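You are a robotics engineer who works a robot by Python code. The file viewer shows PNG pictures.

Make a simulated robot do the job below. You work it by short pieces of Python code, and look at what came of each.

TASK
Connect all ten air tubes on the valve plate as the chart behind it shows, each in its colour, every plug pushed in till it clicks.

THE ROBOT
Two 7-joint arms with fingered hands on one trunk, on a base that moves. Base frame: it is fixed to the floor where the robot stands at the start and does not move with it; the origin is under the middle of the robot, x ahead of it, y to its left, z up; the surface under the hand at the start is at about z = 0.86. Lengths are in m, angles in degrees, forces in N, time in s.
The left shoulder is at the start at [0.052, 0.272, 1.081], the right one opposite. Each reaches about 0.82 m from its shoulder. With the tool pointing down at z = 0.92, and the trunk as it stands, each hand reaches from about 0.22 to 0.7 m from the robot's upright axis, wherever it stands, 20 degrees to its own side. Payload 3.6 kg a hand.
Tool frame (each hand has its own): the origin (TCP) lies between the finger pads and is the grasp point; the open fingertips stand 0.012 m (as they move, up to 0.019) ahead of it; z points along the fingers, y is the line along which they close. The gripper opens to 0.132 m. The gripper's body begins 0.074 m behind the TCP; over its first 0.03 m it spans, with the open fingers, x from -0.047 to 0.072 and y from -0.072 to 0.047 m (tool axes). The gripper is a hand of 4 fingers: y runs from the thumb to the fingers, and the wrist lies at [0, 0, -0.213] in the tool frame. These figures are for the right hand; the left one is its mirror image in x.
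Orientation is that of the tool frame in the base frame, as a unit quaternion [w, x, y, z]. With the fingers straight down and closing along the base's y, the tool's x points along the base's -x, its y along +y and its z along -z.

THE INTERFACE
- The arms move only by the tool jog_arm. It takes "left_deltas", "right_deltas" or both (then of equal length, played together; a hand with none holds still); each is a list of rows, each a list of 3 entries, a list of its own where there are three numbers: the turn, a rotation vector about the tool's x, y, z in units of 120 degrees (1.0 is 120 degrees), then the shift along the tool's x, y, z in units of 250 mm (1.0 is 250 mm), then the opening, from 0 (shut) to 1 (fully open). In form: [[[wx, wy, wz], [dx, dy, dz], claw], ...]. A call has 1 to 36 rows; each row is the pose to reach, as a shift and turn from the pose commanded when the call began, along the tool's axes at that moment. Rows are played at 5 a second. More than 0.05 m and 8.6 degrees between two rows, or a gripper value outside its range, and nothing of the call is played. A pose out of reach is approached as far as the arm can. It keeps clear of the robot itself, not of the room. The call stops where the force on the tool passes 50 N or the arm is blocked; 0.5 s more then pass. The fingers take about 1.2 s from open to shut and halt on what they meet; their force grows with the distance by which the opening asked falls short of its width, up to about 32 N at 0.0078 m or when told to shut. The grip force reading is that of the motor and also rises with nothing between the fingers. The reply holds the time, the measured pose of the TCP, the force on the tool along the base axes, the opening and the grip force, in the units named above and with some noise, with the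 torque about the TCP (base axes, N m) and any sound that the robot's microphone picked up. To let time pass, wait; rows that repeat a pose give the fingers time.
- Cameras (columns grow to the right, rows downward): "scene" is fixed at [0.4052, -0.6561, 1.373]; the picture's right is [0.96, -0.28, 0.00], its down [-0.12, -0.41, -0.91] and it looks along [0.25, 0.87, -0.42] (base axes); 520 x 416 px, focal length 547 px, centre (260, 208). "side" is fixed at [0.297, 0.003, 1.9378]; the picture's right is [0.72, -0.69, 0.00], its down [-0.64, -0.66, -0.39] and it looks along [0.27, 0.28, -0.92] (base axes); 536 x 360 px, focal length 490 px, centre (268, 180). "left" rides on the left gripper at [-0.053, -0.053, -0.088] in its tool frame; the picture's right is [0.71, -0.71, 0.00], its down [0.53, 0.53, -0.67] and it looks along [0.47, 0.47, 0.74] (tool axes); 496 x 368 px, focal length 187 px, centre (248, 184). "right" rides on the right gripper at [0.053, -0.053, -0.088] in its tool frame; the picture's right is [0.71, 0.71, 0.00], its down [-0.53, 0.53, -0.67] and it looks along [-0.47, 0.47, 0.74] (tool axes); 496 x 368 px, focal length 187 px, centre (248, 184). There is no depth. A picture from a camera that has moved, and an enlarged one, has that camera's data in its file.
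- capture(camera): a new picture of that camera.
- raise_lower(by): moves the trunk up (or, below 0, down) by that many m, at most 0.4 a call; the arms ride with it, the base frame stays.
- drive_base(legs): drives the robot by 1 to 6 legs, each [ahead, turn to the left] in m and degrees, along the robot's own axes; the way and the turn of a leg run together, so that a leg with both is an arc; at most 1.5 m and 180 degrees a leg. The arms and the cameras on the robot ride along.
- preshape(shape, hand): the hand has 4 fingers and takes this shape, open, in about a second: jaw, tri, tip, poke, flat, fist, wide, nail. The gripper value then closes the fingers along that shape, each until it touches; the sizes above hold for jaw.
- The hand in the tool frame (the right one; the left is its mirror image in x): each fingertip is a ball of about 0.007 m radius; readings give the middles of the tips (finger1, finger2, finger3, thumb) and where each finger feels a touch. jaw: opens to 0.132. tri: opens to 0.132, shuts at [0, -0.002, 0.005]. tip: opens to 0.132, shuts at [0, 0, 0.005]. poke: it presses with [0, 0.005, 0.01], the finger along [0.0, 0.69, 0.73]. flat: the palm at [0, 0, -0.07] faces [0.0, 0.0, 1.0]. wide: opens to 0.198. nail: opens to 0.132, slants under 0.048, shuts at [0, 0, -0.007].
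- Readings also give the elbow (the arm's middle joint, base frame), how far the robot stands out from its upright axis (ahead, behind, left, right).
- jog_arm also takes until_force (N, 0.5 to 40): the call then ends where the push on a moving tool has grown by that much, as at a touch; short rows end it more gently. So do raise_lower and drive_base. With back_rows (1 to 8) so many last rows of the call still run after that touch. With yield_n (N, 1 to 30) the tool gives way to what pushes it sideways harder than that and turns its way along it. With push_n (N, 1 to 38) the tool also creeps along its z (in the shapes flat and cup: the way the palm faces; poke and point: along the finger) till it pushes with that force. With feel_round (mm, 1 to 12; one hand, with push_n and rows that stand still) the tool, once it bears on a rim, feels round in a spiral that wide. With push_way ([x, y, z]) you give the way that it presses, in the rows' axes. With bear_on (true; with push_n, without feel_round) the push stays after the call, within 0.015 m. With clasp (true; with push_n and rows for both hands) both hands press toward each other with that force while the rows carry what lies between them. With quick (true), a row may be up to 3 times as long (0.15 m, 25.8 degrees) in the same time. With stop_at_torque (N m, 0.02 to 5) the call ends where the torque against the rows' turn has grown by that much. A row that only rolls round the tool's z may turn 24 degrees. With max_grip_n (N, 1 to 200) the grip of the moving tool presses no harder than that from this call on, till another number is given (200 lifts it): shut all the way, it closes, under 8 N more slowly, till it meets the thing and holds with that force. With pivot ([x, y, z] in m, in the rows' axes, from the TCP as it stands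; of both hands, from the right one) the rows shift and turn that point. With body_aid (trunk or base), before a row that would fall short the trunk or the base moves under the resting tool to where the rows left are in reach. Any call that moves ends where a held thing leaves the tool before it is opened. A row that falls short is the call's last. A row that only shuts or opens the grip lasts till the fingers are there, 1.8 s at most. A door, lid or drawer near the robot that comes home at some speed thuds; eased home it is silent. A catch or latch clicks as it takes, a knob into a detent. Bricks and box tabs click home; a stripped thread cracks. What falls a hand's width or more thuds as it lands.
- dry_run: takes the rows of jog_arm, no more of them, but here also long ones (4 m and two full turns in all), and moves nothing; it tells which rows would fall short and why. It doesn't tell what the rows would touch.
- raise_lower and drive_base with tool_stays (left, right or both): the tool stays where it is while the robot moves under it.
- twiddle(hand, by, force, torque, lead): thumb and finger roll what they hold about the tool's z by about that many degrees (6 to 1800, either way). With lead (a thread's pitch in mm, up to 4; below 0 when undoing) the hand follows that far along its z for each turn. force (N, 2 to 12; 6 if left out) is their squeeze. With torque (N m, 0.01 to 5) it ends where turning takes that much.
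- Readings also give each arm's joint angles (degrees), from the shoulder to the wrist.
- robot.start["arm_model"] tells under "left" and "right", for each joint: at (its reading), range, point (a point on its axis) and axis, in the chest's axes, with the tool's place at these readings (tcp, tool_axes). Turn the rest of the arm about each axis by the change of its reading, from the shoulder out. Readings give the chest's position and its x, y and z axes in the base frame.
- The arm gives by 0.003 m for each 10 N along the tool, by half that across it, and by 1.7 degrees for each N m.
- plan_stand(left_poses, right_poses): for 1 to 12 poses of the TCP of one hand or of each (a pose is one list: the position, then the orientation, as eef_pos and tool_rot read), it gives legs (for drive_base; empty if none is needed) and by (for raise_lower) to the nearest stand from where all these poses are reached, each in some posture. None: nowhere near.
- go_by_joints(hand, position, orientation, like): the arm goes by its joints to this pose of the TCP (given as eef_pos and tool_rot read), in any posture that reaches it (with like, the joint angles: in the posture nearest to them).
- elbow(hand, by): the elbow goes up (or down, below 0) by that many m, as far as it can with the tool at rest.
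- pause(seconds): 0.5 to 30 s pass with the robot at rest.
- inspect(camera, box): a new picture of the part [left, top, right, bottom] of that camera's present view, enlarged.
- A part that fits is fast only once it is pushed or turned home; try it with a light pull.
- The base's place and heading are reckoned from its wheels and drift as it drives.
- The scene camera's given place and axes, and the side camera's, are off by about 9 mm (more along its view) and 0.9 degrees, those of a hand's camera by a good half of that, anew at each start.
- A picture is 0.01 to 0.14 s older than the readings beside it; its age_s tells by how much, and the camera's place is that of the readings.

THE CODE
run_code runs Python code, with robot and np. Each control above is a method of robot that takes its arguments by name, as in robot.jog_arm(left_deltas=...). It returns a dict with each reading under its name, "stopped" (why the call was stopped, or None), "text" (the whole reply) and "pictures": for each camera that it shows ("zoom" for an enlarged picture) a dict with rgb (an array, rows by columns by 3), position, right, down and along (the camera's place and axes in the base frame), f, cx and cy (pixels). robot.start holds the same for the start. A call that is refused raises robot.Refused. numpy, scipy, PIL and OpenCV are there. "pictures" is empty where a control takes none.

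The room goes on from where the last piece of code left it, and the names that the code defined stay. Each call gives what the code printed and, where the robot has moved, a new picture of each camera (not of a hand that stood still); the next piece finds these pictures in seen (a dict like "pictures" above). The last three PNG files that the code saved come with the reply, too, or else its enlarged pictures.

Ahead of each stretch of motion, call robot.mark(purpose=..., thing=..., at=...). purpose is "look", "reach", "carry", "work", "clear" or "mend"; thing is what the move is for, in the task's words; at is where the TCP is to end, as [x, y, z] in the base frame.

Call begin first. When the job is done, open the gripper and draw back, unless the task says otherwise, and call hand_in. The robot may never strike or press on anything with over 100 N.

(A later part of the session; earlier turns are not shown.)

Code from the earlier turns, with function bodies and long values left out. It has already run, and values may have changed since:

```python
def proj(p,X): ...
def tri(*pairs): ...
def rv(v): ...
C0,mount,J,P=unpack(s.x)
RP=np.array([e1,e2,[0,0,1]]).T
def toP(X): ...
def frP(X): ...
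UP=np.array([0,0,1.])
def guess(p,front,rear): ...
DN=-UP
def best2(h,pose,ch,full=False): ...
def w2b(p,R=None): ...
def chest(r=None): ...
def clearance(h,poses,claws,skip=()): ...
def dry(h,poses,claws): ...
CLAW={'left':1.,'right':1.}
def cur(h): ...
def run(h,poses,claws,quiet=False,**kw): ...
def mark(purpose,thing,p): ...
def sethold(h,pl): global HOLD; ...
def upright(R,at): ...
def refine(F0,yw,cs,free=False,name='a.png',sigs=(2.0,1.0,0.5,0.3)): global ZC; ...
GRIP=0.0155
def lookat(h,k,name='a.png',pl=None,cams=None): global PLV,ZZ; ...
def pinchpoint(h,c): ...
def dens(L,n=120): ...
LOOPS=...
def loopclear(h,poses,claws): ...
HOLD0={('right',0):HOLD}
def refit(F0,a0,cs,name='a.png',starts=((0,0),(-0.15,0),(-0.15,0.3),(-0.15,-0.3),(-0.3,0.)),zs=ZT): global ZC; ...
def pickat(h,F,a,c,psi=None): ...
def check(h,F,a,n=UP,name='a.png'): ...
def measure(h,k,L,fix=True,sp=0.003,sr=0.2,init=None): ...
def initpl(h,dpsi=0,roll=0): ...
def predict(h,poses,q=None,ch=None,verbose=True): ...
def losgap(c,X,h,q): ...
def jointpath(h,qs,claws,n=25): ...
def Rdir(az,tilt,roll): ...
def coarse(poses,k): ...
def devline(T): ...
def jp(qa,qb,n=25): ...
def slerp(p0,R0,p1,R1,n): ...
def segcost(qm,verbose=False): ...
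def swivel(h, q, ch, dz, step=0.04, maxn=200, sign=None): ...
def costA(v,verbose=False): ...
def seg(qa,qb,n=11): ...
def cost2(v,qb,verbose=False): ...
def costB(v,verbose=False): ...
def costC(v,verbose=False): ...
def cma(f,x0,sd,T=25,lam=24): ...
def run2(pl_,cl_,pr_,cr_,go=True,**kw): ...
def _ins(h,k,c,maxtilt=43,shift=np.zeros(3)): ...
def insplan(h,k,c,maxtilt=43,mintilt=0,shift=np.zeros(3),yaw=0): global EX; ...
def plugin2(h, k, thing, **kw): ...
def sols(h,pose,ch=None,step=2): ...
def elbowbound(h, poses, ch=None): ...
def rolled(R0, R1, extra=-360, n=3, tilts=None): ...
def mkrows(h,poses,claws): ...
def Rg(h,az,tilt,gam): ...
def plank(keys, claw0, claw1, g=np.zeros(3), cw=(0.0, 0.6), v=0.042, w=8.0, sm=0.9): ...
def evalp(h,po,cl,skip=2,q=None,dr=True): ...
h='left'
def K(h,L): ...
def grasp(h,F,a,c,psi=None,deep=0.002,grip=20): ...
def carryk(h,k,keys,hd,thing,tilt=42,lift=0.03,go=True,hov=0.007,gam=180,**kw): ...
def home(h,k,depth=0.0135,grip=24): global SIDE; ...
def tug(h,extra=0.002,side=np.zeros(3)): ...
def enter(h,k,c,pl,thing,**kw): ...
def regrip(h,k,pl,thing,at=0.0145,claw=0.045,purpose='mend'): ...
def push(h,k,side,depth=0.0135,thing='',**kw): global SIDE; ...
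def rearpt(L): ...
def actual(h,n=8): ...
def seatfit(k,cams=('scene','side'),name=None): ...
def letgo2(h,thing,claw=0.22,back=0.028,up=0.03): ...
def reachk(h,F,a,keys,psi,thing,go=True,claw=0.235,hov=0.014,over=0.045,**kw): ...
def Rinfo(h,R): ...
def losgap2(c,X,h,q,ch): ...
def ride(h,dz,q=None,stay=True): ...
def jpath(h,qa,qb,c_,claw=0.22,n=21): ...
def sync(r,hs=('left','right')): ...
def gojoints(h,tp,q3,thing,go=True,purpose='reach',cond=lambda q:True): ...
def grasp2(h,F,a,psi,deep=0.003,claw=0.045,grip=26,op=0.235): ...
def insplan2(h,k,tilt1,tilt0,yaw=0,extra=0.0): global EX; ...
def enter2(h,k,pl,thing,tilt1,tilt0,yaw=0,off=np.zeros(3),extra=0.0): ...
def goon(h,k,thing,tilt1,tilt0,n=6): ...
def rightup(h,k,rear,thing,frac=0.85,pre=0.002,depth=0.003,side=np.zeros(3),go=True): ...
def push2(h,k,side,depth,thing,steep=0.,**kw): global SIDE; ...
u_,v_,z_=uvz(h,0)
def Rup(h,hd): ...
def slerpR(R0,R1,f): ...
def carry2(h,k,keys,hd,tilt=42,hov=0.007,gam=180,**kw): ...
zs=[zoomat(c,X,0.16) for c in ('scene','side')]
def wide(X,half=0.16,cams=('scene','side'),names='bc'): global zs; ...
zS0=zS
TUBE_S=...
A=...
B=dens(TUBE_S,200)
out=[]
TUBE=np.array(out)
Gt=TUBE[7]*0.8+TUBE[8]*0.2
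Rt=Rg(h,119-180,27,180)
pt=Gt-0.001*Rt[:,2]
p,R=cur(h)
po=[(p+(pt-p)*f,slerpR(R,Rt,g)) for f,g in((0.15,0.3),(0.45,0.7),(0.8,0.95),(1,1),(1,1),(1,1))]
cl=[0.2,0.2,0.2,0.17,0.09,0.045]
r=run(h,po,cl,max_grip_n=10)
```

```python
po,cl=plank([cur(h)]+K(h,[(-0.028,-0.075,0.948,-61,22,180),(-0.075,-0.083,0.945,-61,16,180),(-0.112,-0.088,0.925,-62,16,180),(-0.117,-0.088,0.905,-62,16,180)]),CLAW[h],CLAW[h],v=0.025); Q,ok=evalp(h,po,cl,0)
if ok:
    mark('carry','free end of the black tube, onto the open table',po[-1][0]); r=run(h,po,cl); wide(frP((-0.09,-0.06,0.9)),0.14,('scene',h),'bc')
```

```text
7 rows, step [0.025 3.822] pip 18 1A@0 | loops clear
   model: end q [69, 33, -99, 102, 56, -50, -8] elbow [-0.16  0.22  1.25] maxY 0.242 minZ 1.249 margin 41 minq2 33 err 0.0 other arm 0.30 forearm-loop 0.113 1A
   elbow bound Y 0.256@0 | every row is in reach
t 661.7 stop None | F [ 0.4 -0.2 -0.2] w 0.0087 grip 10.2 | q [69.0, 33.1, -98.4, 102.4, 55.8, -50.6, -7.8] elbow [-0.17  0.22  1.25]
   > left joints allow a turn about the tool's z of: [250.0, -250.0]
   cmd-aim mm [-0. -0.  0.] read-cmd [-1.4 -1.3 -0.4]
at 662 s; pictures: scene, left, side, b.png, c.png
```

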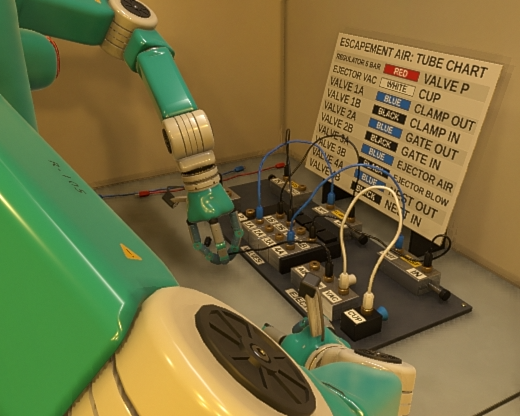

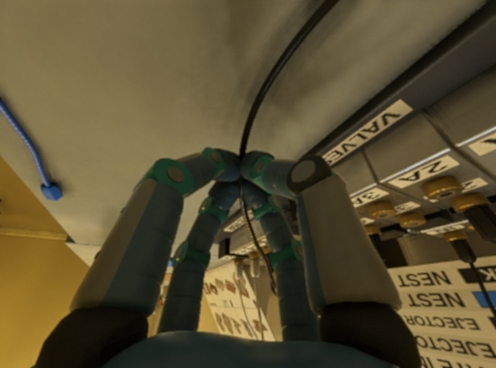

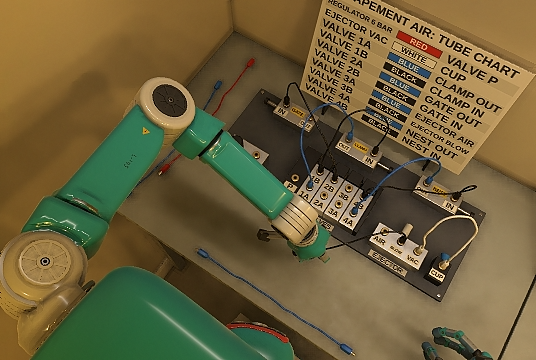

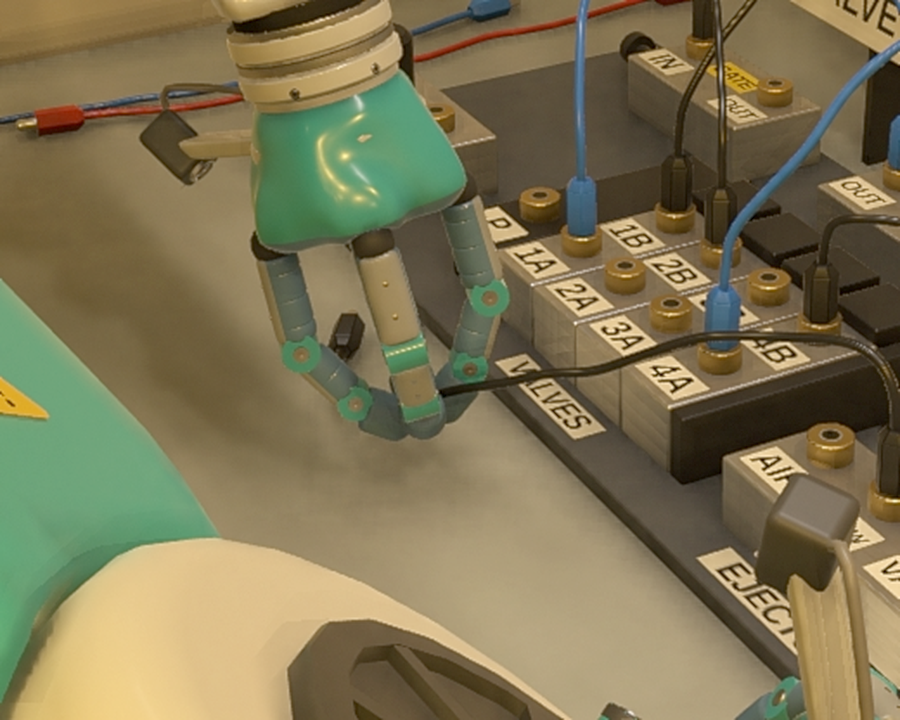

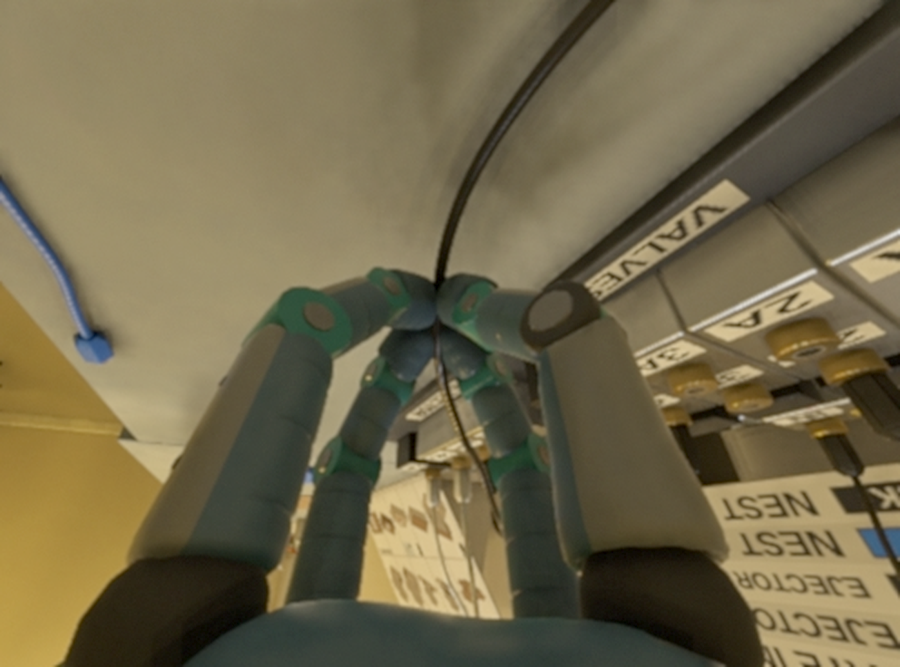

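```python
z=zs[0]; Ff,yw=guess(z,np.array([351,317])*z['k'],np.array([340,355])*z['k']); print(toP(Ff)); F,a,n=refit(Ff,np.array([np.cos(yw),np.sin(yw),0]),('scene',))
```

```text
[-0.08936539  0.04675097  0.8662    ]
front [-0.0905  0.0435  0.8662] yaw 60.6 pitch -6.5 roll -1.5 score 0.478
at 662 s; pictures: a.png
```

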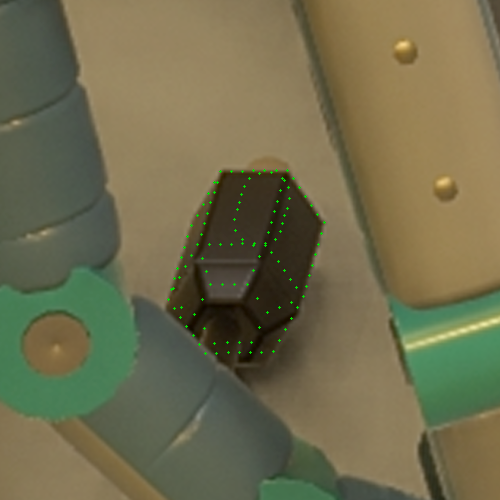

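```python
for psi in (44,50):
    pp=pickat(h,F,a,0,psi); print(psi,clearance(h,[pp],[0.235]),'|',loopclear(h,[pp],[0.235]),'|',best2(h,w2b(*pp),chest(),True),elbowbound(h,[pp]).round(3))
gpn=np.array([0.0083,0.0078,0.0071])
for hd in (150,160,170,180,190):
  for t in (40,46,52):
    R1=Rg(h,hd-180,t,180); pq=(P['3B']+0.0125*UP-R1@gpn,R1); print(hd,t,clearance(h,[pq],[0],skip=('3B',)),'|',loopclear(h,[pq],[0]),'|',best2(h,w2b(*pq),chest()))
```

```text
44 tip 1 table@0, dip 2 table@0, mid 8 table@0, pip 14 table@0 | loops clear | (22, array([  79,    9, -124,   84,   66,  -85,  -55]), array([-0.16,  0.09,  1.26])) [[0.172 1.039]]
50 tip 1 table@0, dip 4 table@0, mid 11 table@0, pip 18 table@0 | loops clear | (27, array([  74,   17, -114,   88,   58,  -88,  -60]), array([-0.16,  0.13,  1.24])) [[0.189 1.038]]
150 40 dip 1 3A@0, mid 3 3A@0, prox 5 1A@0, tip 5 3B@0, pip 7 1A@0 | 4A loop 12 pip@0, 1A loop 11 palm@0 | 55
150 46 mid -1 3A@0, dip -1 3A@0, prox 1 1A@0, tip 4 3B@0, pip 6 3A@0, palm 14 1A@0 | 4A loop 12 pip@0, 1A loop 11 palm@0 | 54
150 52 mid -6 3A@0, dip -2 3A@0, prox 1 1A@0, pip 2 3A@0, tip 2 3B@0, palm 8 1A@0, cam 15 block@0 | 4A loop 13 pip@0, 1A loop 13 palm@0 | 54
160 40 dip 1 3A@0, mid 3 3A@0, tip 5 3B@0, pip 7 2A@0, prox 14 1A@0 | 4A loop 11 pip@0 | 54
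160 46 mid -1 3A@0, dip -0 3A@0, pip 1 2A@0, tip 4 3B@0, prox 12 1A@0 | 4A loop 10 pip@0 | 54
160 52 mid -6 3A@0, pip -5 2A@0, dip -0 3A@0, tip 2 3B@0, prox 12 2A@0 | 4A loop 9 pip@0 | 54
170 40 mid 3 2A@0, dip 4 3A@0, tip 5 3B@0, pip 7 2A@0, prox 19 4A@0 | 4A loop 13 prox@0, 4B loop 17 mid@0 | 50
170 46 mid -1 2A@0, pip 1 2A@0, dip 3 3A@0, tip 4 3B@0, prox 19 4A@0 | 4A loop 10 pip@0, 4B loop 19 mid@0 | 50
170 52 pip -5 2A@0, mid -4 2A@0, tip 2 3B@0, dip 3 block@0, prox 13 2A@0 | 4A loop 8 pip@0, 4B loop 20 dip@0 | 49
180 40 pip -4 4A@0, mid -1 4A@0, tip 5 3B@0, dip 8 4B@0, prox 9 4A@0 | 4A loop 8 prox@0, 4B loop 14 mid@0 | 46
180 46 pip -4 4A@0, mid -1 4A@0, tip 4 3B@0, dip 6 block@0, prox 9 4A@0 | 4A loop 7 prox@0, 4B loop 15 mid@0 | 45
180 52 pip -4 4A@0, mid -1 4A@0, tip 2 3B@0, dip 3 block@0, prox 10 4A@0 | 4A loop 6 prox@0, 4B loop 16 mid@0 | 43
190 40 pip -9 4A@0, mid -6 4A@0, prox 2 4A@0, dip 4 3A@0, tip 5 3B@0 | 4A loop 4 mid@0, 4B loop 11 mid@0 | 41
190 46 pip -9 4A@0, mid -6 4A@0, prox 1 4A@0, dip 3 3A@0, tip 4 3B@0 | 4A loop 2 prox@0, 4B loop 11 mid@0 | 39
190 52 pip -9 4A@0, mid -5 4A@0, prox 2 4A@0, tip 2 3B@0, dip 3 block@0 | 4A loop -0 prox@0, 4B loop 12 mid@0 | 38
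at 662 s; pictures: none, as the robot has not moved
```

```python
p,R=cur(h); pp=pickat(h,F,a,0,43)
po1,cl1=plank([(p,R)]+K(h,[(-0.118,-0.078,0.935,-62,10,185),(-0.112,-0.02,0.93,55,20,-12)])+[(pp[0]+0.04*UP-0.004*a,pp[1]),(pp[0]+0.02*UP,pp[1])],0.2,0.235,v=0.035,w=8.3)
po=[(p,R),(p,R)]+po1; cl=[0.12,0.2]+cl1; Q,ok=evalp(h,po,cl,0); print(np.degrees(Q[::2]).round().astype(int))
```

```text
16 rows, step [0.017 7.741] clear | loops clear
   model: end q [81, 11, -122, 88, 67, -88, -55] elbow [-0.15  0.09  1.27] maxY 0.218 minZ 1.248 margin 25 minq2 11 err 0.0 other arm 0.30 forearm-loop 0.160 4A
   elbow bound Y 0.241@0 | every row is in reach
[[  69   33  -98  102   56  -50   -9]
 [  71   33  -99  102   60  -52  -11]
 [  77   32 -101  102   68  -58  -23]
 [  81   29 -105  101   71  -62  -34]
 [  83   26 -108  100   71  -67  -44]
 [  85   22 -113  100   70  -72  -51]
 [  85   16 -117   95   69  -82  -53]
 [  83   11 -122   90   68  -88  -54]]
at 662 s; pictures: scene, side
```

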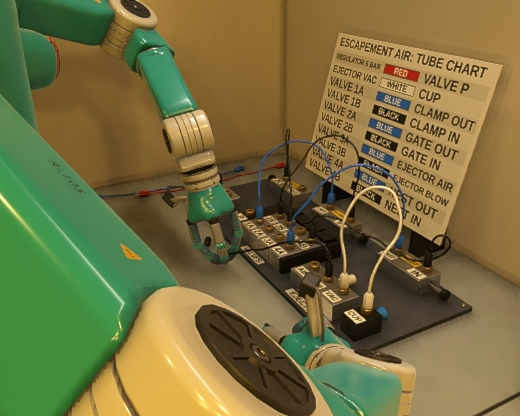

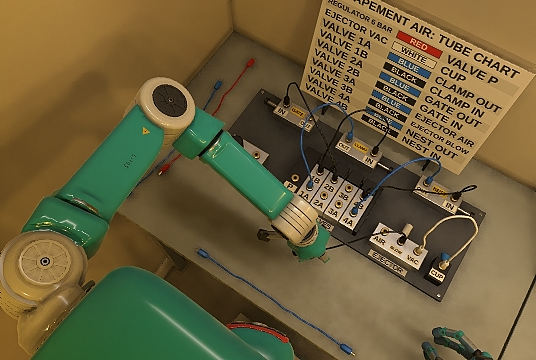

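```python
mark('reach','free plug of the black BLOW tube',pp[0]); r=run(h,po,cl); wide(F,0.07,('scene',h),'bc')
```

```text
t 665.9 stop None | F [ 0.8 -0.3 -0.6] w 0.0299 grip 0.1 | q [84.3, 9.3, -125.3, 88.2, 69.9, -85.0, -53.2] elbow [-0.15  0.08  1.28]
   > left joints allow a turn about the tool's z of: [120.0, -250.0]
   cmd-aim mm [ 0.1 -0.  -0.3] read-cmd [-0.3  0.   0.7]
at 666 s; pictures: scene, left, side, b.png, c.png
```

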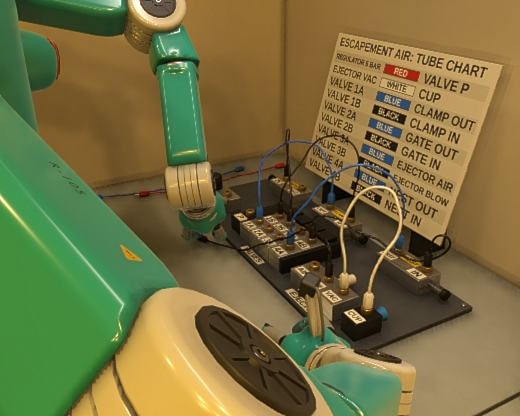

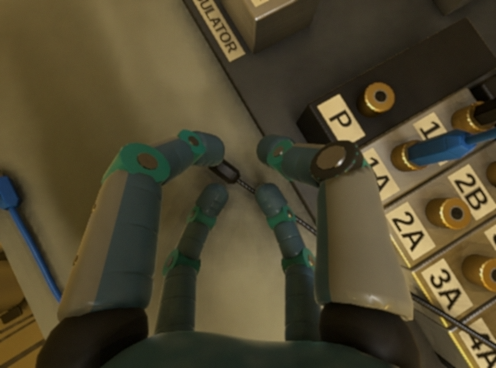

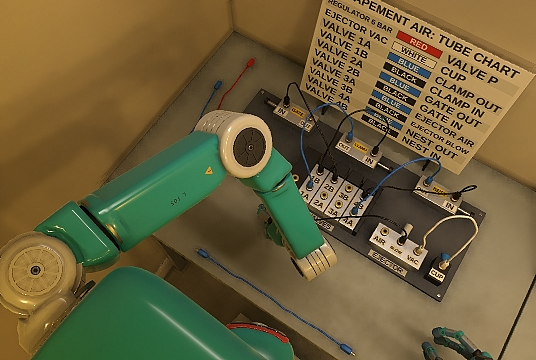

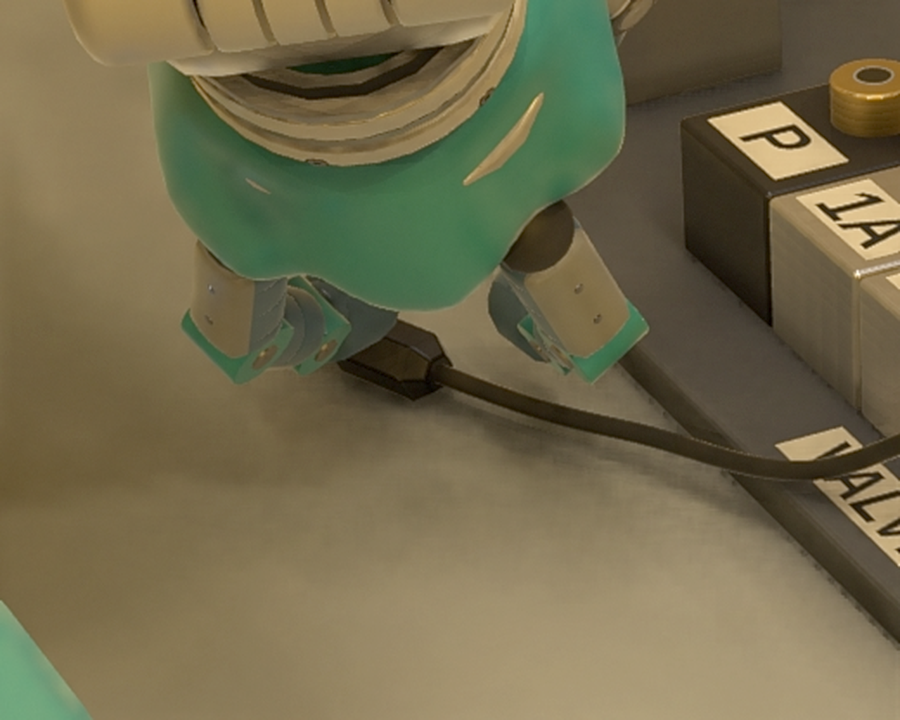

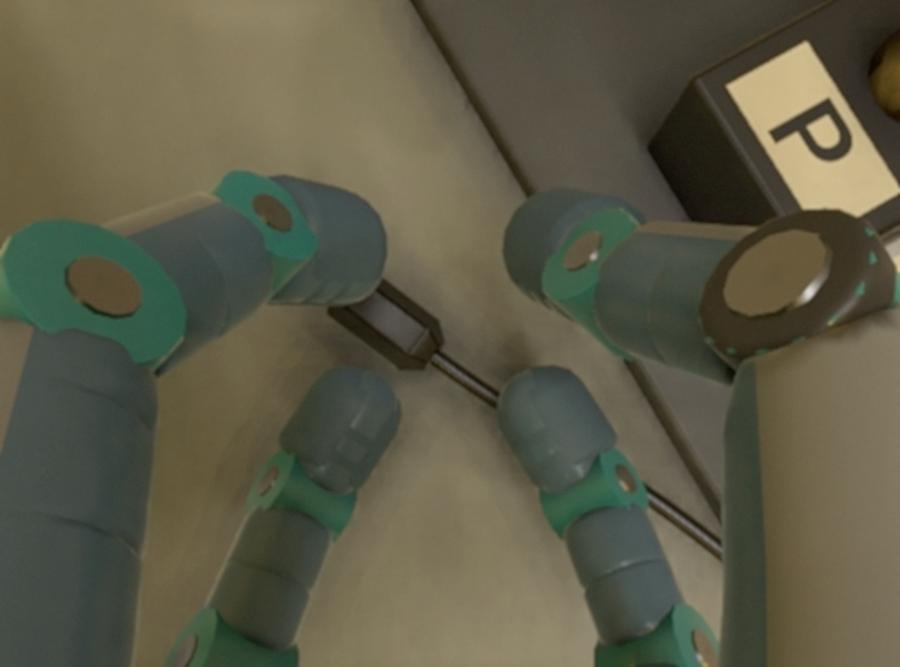

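```python
z=zs[1]; Ff,yw=guess(z,np.array([355,297])*z['k'],np.array([432,353])*z['k']); F,a,n=refit(Ff,np.array([np.cos(yw),np.sin(yw),0]),('scene',h))
for psi in (43,):
  for yw in (0,-8,-15):
    a8=rv(UP*np.radians(yw))@a; F8=F-GRIP*a+GRIP*a8
    pp=pickat(h,F8,a8,0,psi); print(psi,yw,clearance(h,[pp],[0.235]),'|',loopclear(h,[pp],[0.235]),'|',best2(h,w2b(*pp),chest(),True),elbowbound(h,[pp]).round(3))
```

```text
front [-0.1046  0.0623  0.8682] yaw 113.0 pitch 3.9 roll 14.9 score 0.317
43 0 mid -2 block@0, tip 1 table@0, dip 2 table@0, pip 2 block@0, prox 11 block@0, palm 13 block@0 | loops clear | (22, array([  77,    6, -124,   51,  105,  -89,  -50]), array([-0.17,  0.07,  1.23])) [[0.115 1.095]]
43 -8 mid -0 block@0, tip 1 table@0, dip 2 table@0, pip 2 block@0, prox 16 block@0, palm 19 block@0 | loops clear | (22, array([  78,    6, -124,   57,  100,  -88,  -51]), array([-0.17,  0.07,  1.24])) [[0.123 1.083]]
43 -15 tip 1 table@0, dip 2 table@0, mid 2 block@0, pip 3 block@0, prox 20 block@0 | loops clear | (22, array([  78,    7, -124,   62,   95,  -87,  -51]), array([-0.17,  0.08,  1.24])) [[0.131 1.074]]
at 666 s; pictures: a.png
```

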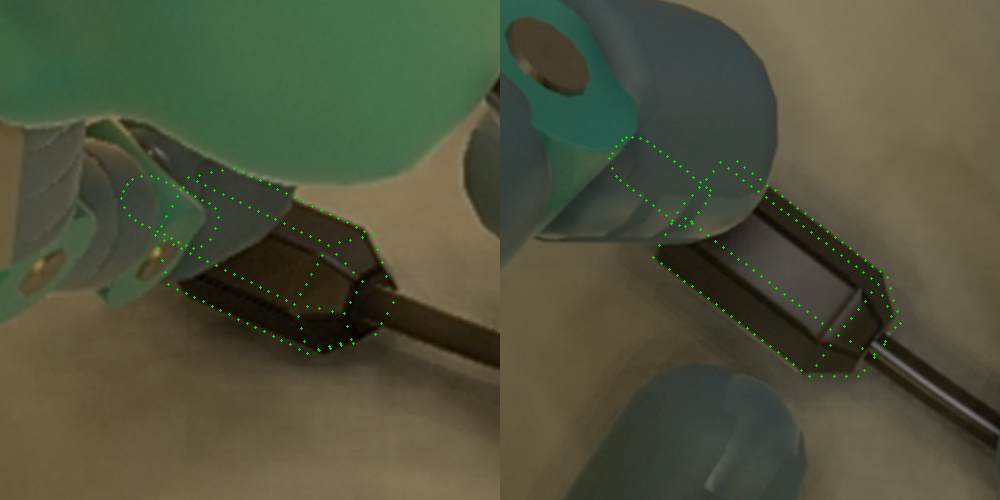

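```python
F,a,n=refit(F,a,('scene',h),starts=((-0.03,0.),(-0.08,0.),(0,0)))
F,a=refine(F,np.arctan2(a[1],a[0]),('scene',h),name='b.png',sigs=(0.6,0.3))
for psi in (44,47):
  for yw in (-6,-10):
    a8=rv(UP*np.radians(yw))@a; F8=F-GRIP*a+GRIP*a8
    pp=pickat(h,F8,a8,0,psi); print(psi,yw,clearance(h,[pp],[0.225]))
```

```text
front [-0.1049  0.0624  0.8684] yaw 113.8 pitch 4.1 roll 16.4 score 0.321
front [-0.1048  0.0627  0.8662] yaw 114.4 pitch 0.0 roll 0.0 score 0.26
44 -6 mid -1 block@0, tip 0 table@0, dip 1 table@0, pip 2 block@0, prox 14 block@0, palm 17 block@0
44 -10 mid -0 block@0, tip 0 table@0, dip 1 table@0, pip 2 block@0, prox 17 block@0, palm 20 block@0
47 -6 mid -0 block@0, tip 0 table@0, dip 2 table@0, pip 4 block@0, prox 15 block@0
47 -10 tip 0 table@0, mid 1 block@0, dip 2 table@0, pip 4 block@0, prox 17 block@0
at 666 s; pictures: a.png, b.png
```

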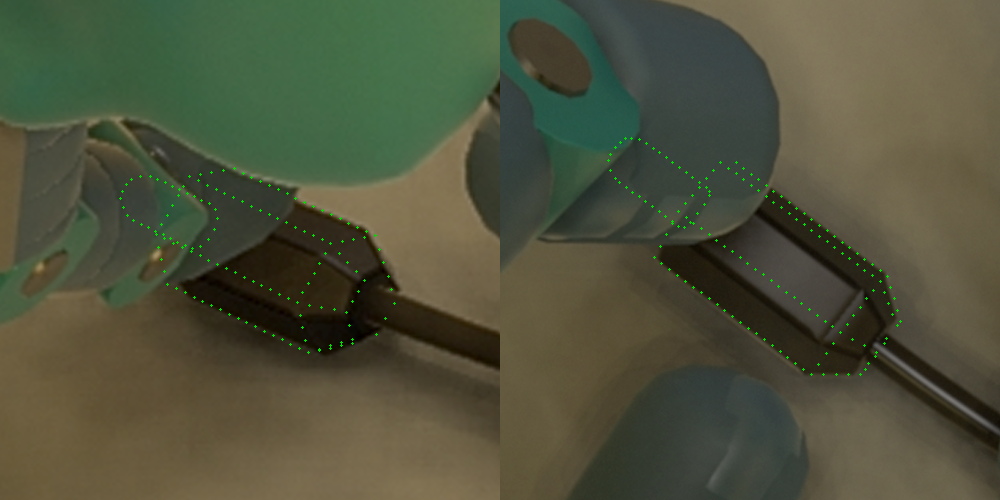

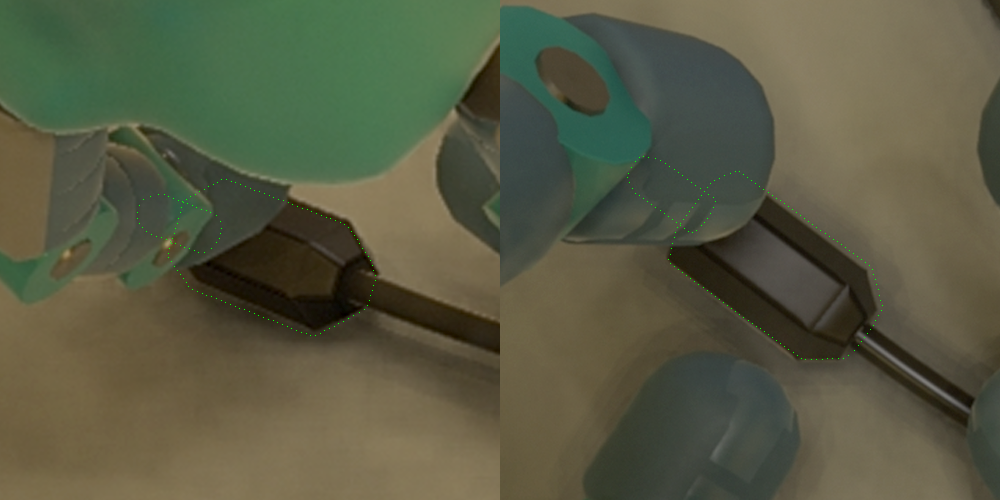

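```python
a8=rv(UP*np.radians(-11))@a; F8=F-GRIP*a+GRIP*a8; pp=pickat(h,F8,a8,0,47); p,R=cur(h)
po,cl=plank([(p,R),(pp[0]+0.022*UP,slerpR(R,pp[1],0.8)),(pp[0]+0.013*UP,pp[1])],0.235,0.225,w=8.3); Q,ok=evalp(h,po,cl,0)
if ok:
    mark('reach','free plug of the black BLOW tube',pp[0]); r=run(h,po,cl); F2,a2=check(h,F,a)
```

```text
7 rows, step [5.000e-03 8.077e+00] dip 11 block@6, mid 12 block@6, tip 13 table@6, pip 16 block@6 | loops clear
   model: end q [75, 14, -113, 66, 89, -91, -47] elbow [-0.16  0.11  1.24] maxY 0.113 minZ 1.242 margin 23 minq2 10 err 0.0 other arm 0.30 forearm-loop 0.074 4A
   elbow bound Y 0.171@0 | every row is in reach
t 667.8 stop None | F [-0.7  0.1  0.6] w 0.0293 grip 0.1 | q [76.6, 13.9, -114.7, 67.3, 90.4, -89.5, -46.5] elbow [-0.16  0.11  1.25]
   > left joints allow a turn about the tool's z of: [120.0, -220.0]
   cmd-aim mm [-0.2  0.   0.2] read-cmd [-0.3  0.5 -1.3]
   moved mm [ 0.3 -0.5  0. ] deg -1.4 score 0.347
at 668 s; pictures: scene, left, side, a.png
```

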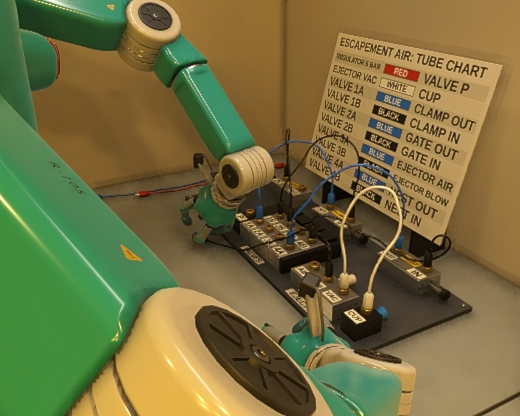

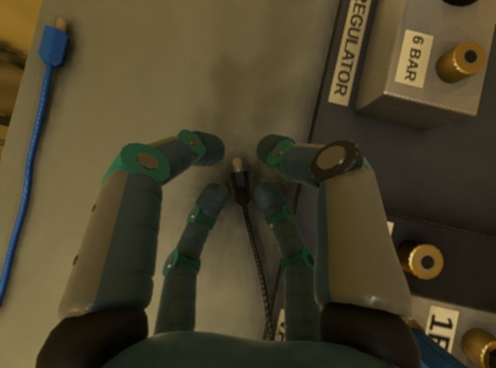

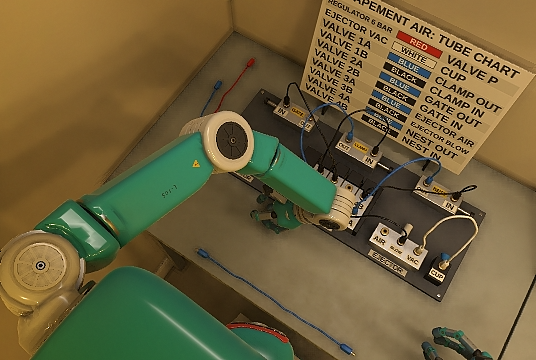

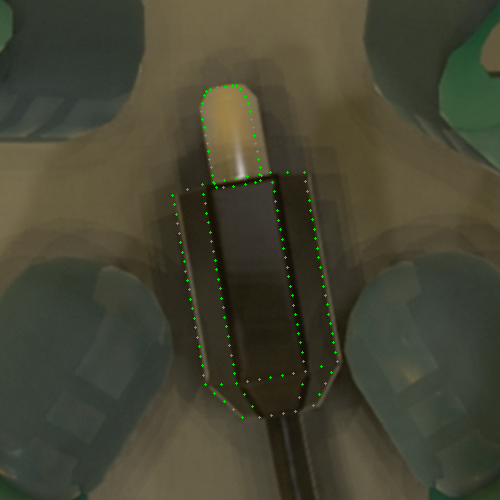

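```python
F,a=F2,a2; a8=rv(UP*np.radians(-10))@a; F8=F-GRIP*a+GRIP*a8
r=grasp2(h,F8,a8,47,deep=0.003,claw=0.05,grip=26,op=0.225); HOLD=HOLD0[(h,0)]; lookat(h,'3B',name='b.png')
```

```text
t 680.1 stop None | F [ 0.1 -1.1  5. ] w 0.0204 grip 25.9 | q [74.6, 12.0, -115.1, 63.6, 89.3, -88.8, -48.0] elbow [-0.17  0.11  1.24]
   > left_touch: [-, [0.004, 0.0119, 0.0078], [0.0104, 0.0039, 0.0067], -]
   > left joints allow a turn about the tool's z of: [120.0, -220.0]
   cmd-aim mm [ 0.1  0.1 -0.2] read-cmd [ 0.9 -1.2  2.5]
   tips [[0.0, -0.0001, -0.0032], [-0.0002, 0.0142, 0.003], [0.0119, 0.0005, 0.0022], [0.0, -0.0073, 0.0006]]
at 682 s; pictures: scene, left, side, a.png, b.png
```

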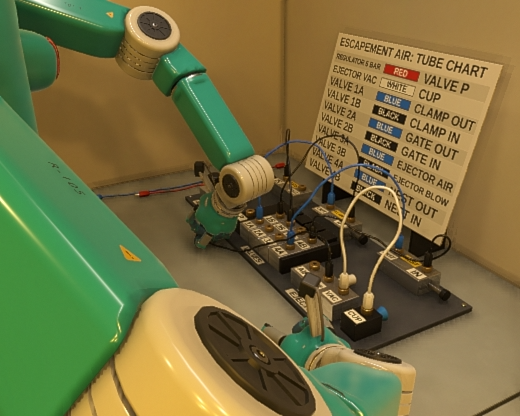

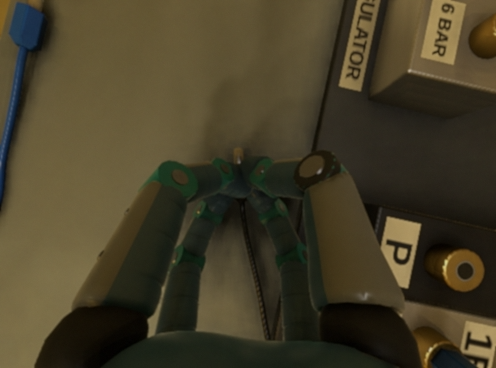

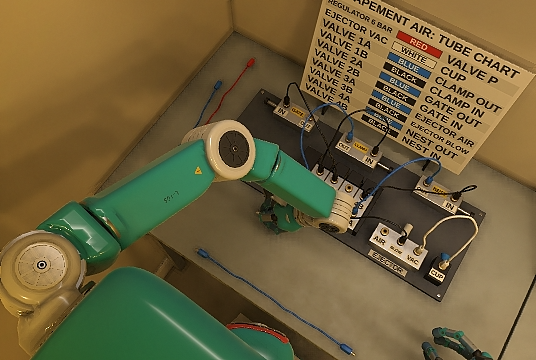

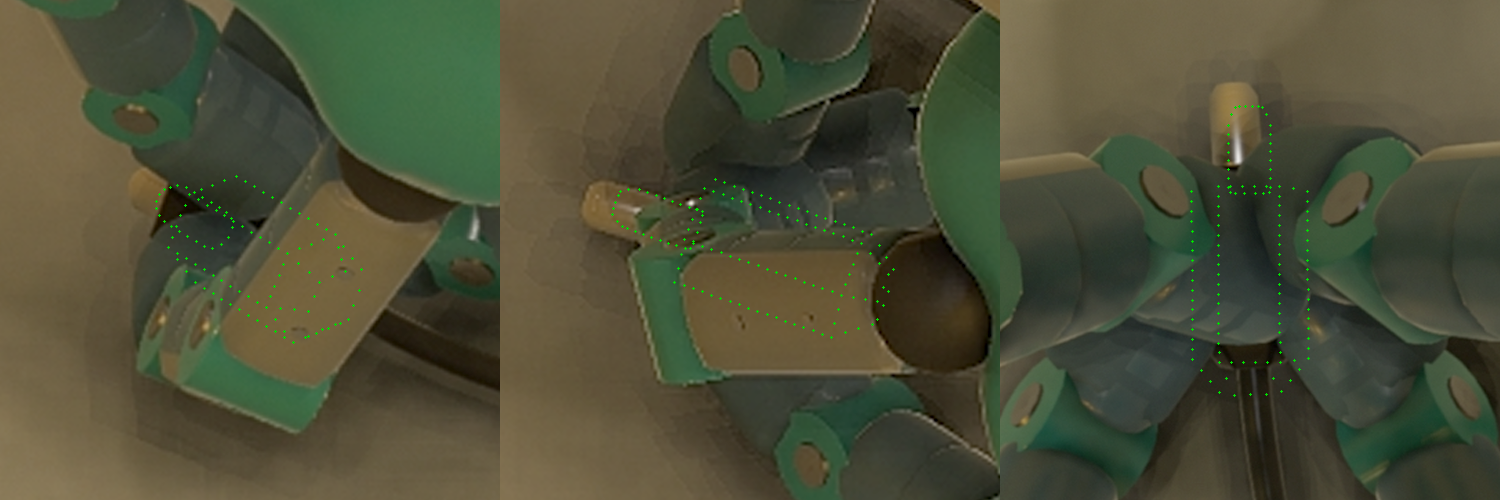

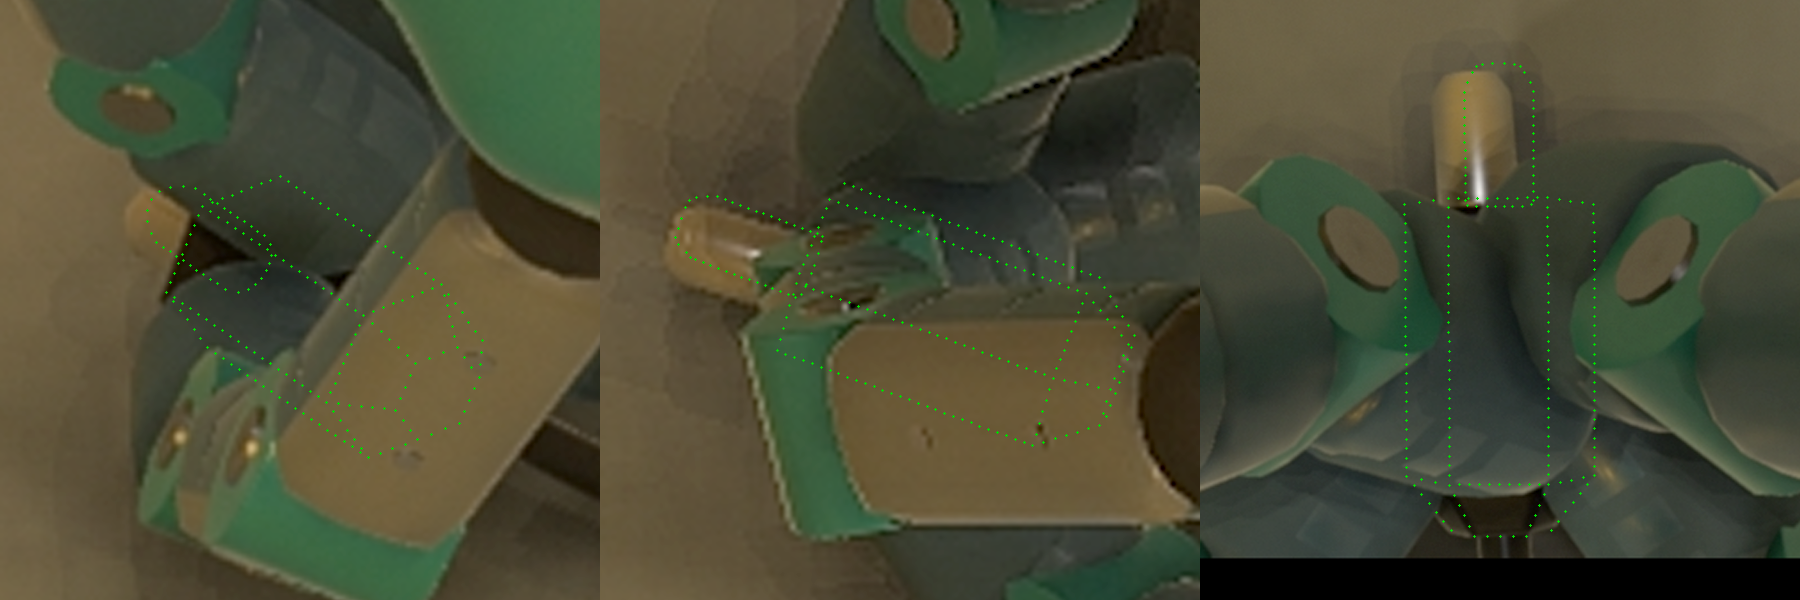

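```python
k='3B'; LOOPS['2B']=np.array([frP(x) for x in [(0.046,-0.038,0.935),(0.047,-0.036,0.97),(0.055,-0.02,1.01),(0.075,0.02,1.045),(0.11,0.08,1.05),(0.145,0.14,1.02),(0.156,0.16,0.97),(0.156,0.162,0.935)]])
KC=[(-0.108,0.062,0.90,103,42,0),(-0.10,0.02,0.94,103,28,-4),(-0.075,-0.035,0.97,110,5,-18),(-0.03,-0.062,0.975,-25,20,181),(0.025,-0.072,0.958,-16,36,180)]
po,cl=carry2(h,k,KC,164,tilt=41,v=0.036); Q,ok=evalp(h,po,cl); print(np.degrees(Q[::3]).round().astype(int))
```

```text
18 rows, step [0.028 7.697] pip 9 4A@15, dip 10 2B@15, mid 11 4A@15, tip 17 2B@15 | 4A loop 13 mid@17, 2B loop 4 pip@17
   model: end q [67, 31, -94, 89, 24, -54, 45] elbow [-0.16  0.21  1.23] maxY 0.228 minZ 1.235 margin 25 minq2 13 err 0.0 other arm 0.32 forearm-loop 0.073 4A
   elbow bound Y 0.243@12 | every row is in reach
[[  76   13 -114   65   90  -90  -47]
 [  83   22 -105   81   91  -85  -38]
 [  83   30  -97   88   89  -76  -25]
 [  81   36  -94   96   79  -65   -4]
 [  78   38  -93  101   58  -59   23]
 [  71   34  -93   95   31  -57   43]]
at 685 s; pictures: scene, side
```

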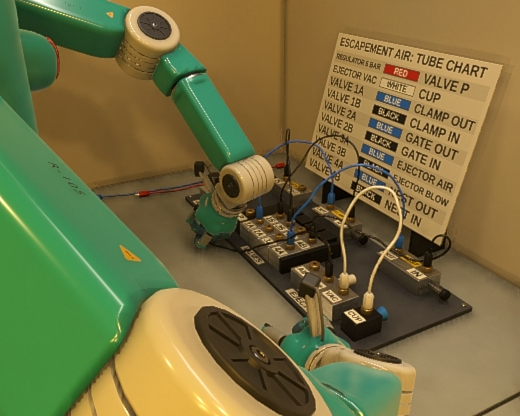

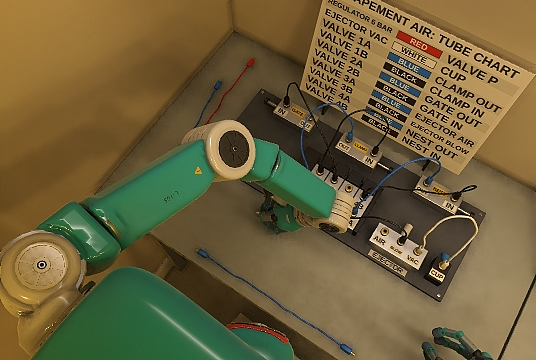

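```python
mark('carry','black tube BLOW - VALVE 3B',po[-1][0]); r=run(h,po,cl); print('   tips',r[h+'_fingertips']); pa,Ra=actual(h); print('actual-cmd',((pa-cur(h)[0])@RP*1000).round(1)); lookat(h,k); wide(P[k]+0.03*UP,0.12)
```

```text
t 688.8 stop None | F [-0.   0.3  0. ] w 0.0203 grip 25.6 | q [69.0, 30.9, -97.3, 89.8, 24.1, -53.1, 48.2] elbow [-0.16  0.21  1.25]
   > left_touch: [-, [0.0024, 0.0119, 0.0077], [0.0113, 0.0029, 0.008], -]
   > left joints allow a turn about the tool's z of: [280.0, -200.0]
   cmd-aim mm [ 0.1 -0.   0.3] read-cmd [-1.8 -0.3 -1. ]
   tips [[0.0026, -0.0006, -0.0035], [-0.0002, 0.0142, 0.003], [0.0119, 0.0005, 0.0022], [0.0, -0.0073, 0.0006]]
actual-cmd [-0.1  2.2 -0.1]
at 692 s; pictures: scene, left, side, a.png, b.png, c.png
```

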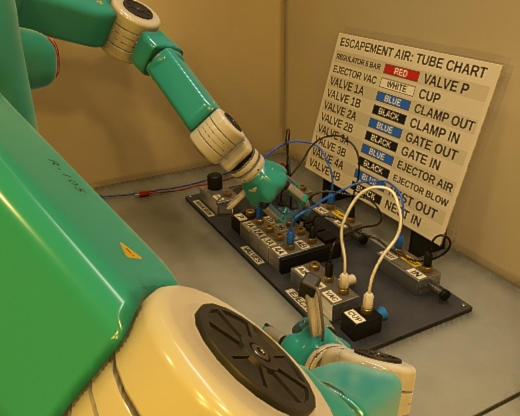

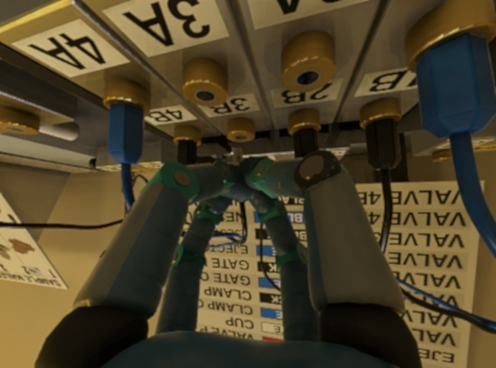

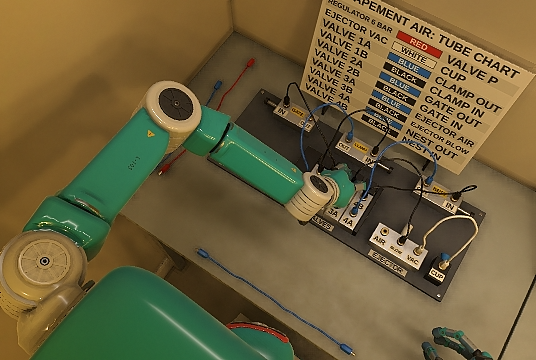

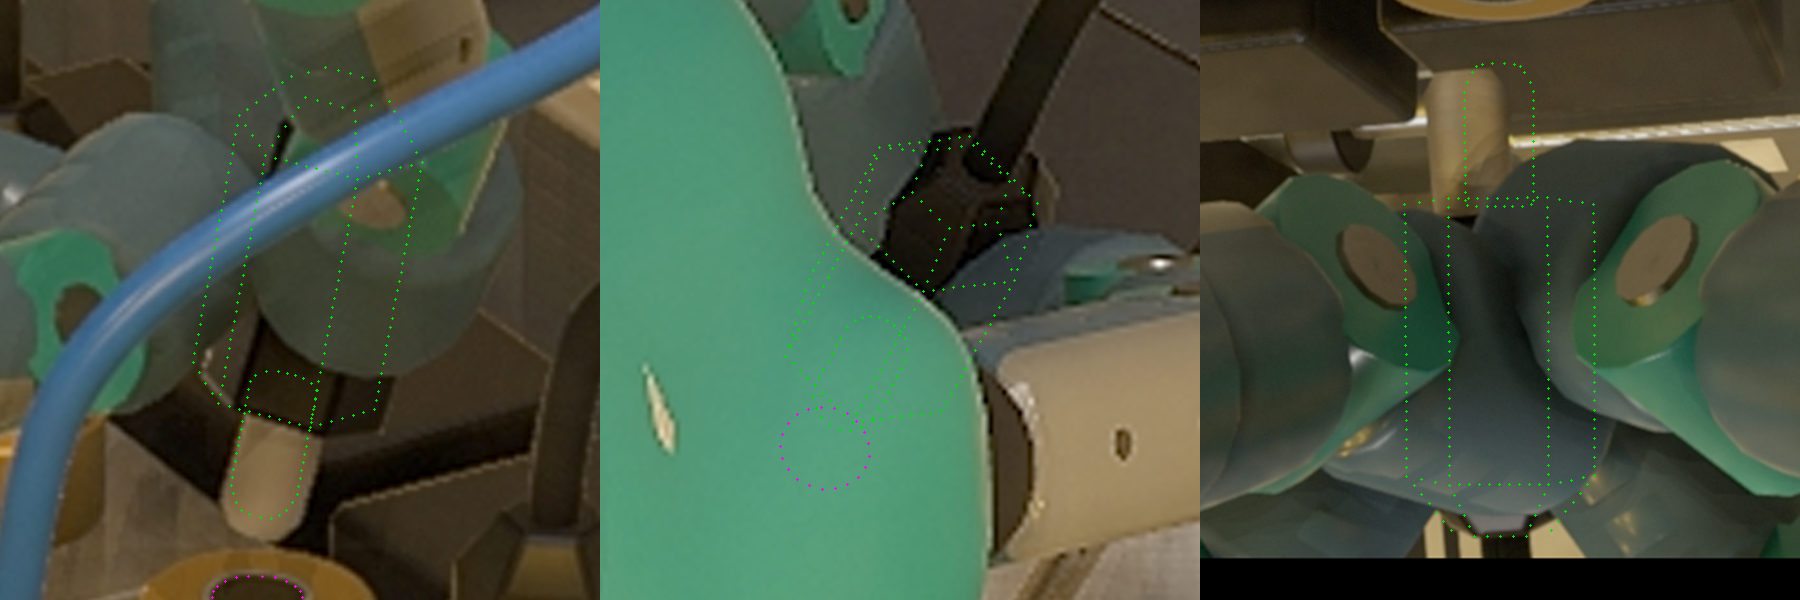

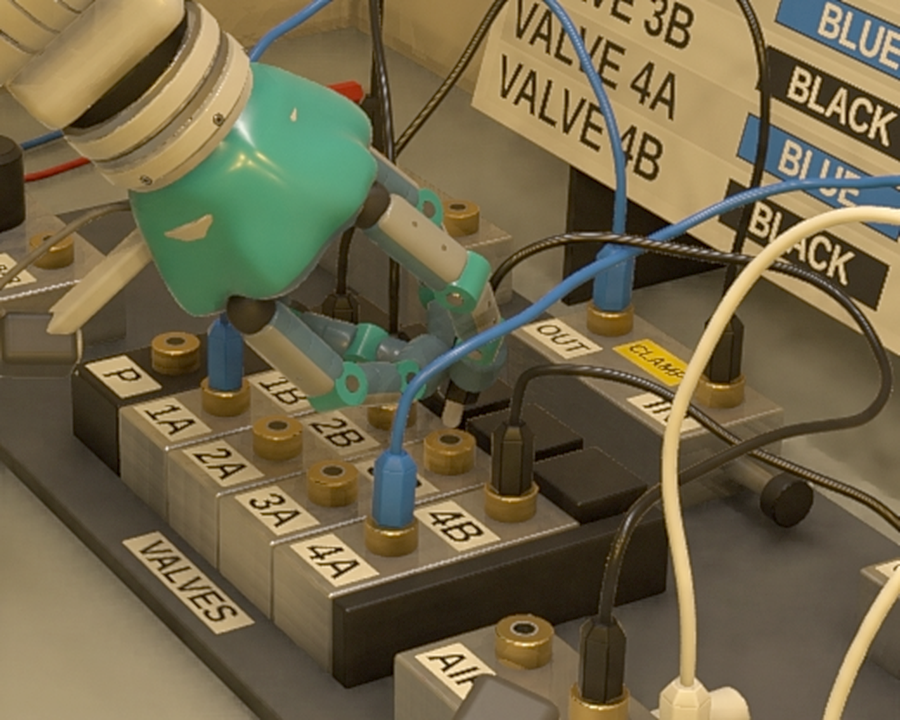

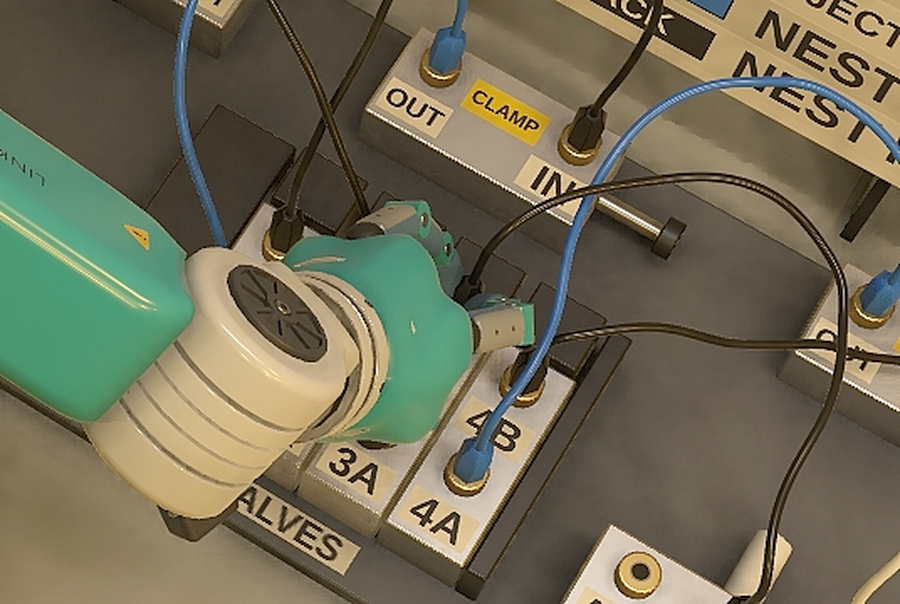

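```python
pl=measure(h,k,[('pinsil',(262,543)),('pinsil',(221,505)),('pinsil',(313,480)),('front',(237,408)),('front',(325,434)),('front',(385,415)),('front',(199,373)),('rearc',(988,163)),('sil',(930,135)),('sil',(1060,190)),('pinsil',(1425,110)),('pinsil',(1506,110)),('pinsil',(1463,68)),('rear',(1476,535)),('rear',(1527,533))],init=initpl(h,2,0))
sethold(h,pl); print('psi',np.degrees(np.arctan2(HOLD[1]@u_,HOLD[1]@z_)), 'side',np.degrees(np.arcsin(HOLD[1]@v_)))
gp_,m_=pinchpoint(h,0); Lp=np.linalg.norm(HOLD[0]-gp_); Ru=upright(cur(h)[1],HOLD[1]); print(Lp,gp_.round(4),m_.round(4),Rinfo(h,Ru))
ax=np.cross(Ru[:,2],DN); ax/=np.linalg.norm(ax); t_=Rinfo(h,Ru)[1]
for yw in (-12,-6,0,6):
  for t in (42,46,50):
    R1=rv(UP*np.radians(yw))@rv(ax*np.radians(t_-t))@Ru; pp=(P[k]+(Lp-0.010)*UP-R1@gp_,R1); print(yw,t,Rinfo(h,R1),clearance(h,[pp],[0],skip=(k,)))
```

```text
ports ['2A', '3A', '3B'] shift [-0.3  0.5 -0.7] [ 0.4  1.6 -0. ] res px 0.4
res [ 0.5  0.7  0.5 -0.2  0.1 -0.   0.3 -0.2  1.2  0.2  0.1 -0.1 -0.2 -0.1
  0.3  0.4  0.5  0.2 -0.1  0.2 -0.2  0. ] tip sd mm [0.3 0.3 0.2]
tip - port mm [-1.5 -2.   6.9] axis [-0.288 -0.002 -0.958]
psi 57.114271554408504 side -4.644220243544646
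0.025752369012070696 [0.0079 0.0082 0.0059] [0.0058 0.0074 0.0026] [-12.  57. 186.]
-12 42 [-24.  42. 186.] dip 2 3A@0, mid 2 3A@0, tip 5 3B@0, prox 7 1A@0, pip 8 1A@0
-12 46 [-24.  46. 186.] mid -1 3A@0, dip 1 3A@0, tip 4 3B@0, prox 4 1A@0, pip 5 3A@0, palm 20 1A@0
-12 50 [-24.  50. 186.] mid -4 3A@0, dip 0 3A@0, pip 2 3A@0, tip 3 3B@0, prox 3 1A@0, palm 16 1A@0, cam 19 block@0
-6 42 [-18.  42. 186.] dip 2 3A@0, mid 2 3A@0, tip 5 3B@0, pip 9 3A@0, prox 12 1A@0
-6 46 [-18.  46. 186.] mid -1 3A@0, dip 1 3A@0, tip 4 3B@0, pip 5 3A@0, prox 11 1A@0
-6 50 [-18.  50. 186.] mid -4 3A@0, dip 0 3A@0, pip 3 2A@0, tip 3 3B@0, prox 10 1A@0
0 42 [-12.  42. 186.] mid 3 3A@0, dip 3 3A@0, tip 5 3B@0, pip 9 2A@0, prox 19 1A@0
0 46 [-12.  46. 186.] mid -0 3A@0, dip 2 3A@0, tip 4 3B@0, pip 5 2A@0, prox 18 1A@0
0 50 [-12.  50. 186.] mid -3 3A@0, pip 1 2A@0, dip 2 3A@0, tip 3 3B@0, prox 17 1A@0
6 42 [ -6.  42. 186.] mid 4 3A@0, dip 4 3A@0, tip 5 3B@0, pip 7 4A@0, prox 18 4A@0
6 46 [ -6.  46. 186.] mid 2 3A@0, dip 4 3A@0, tip 4 3B@0, pip 5 2A@0, prox 18 4A@0
6 50 [ -6.  50. 186.] mid -0 3A@0, pip 1 2A@0, tip 3 3B@0, dip 4 3A@0, prox 19 4A@0
at 696 s; pictures: a.png
```

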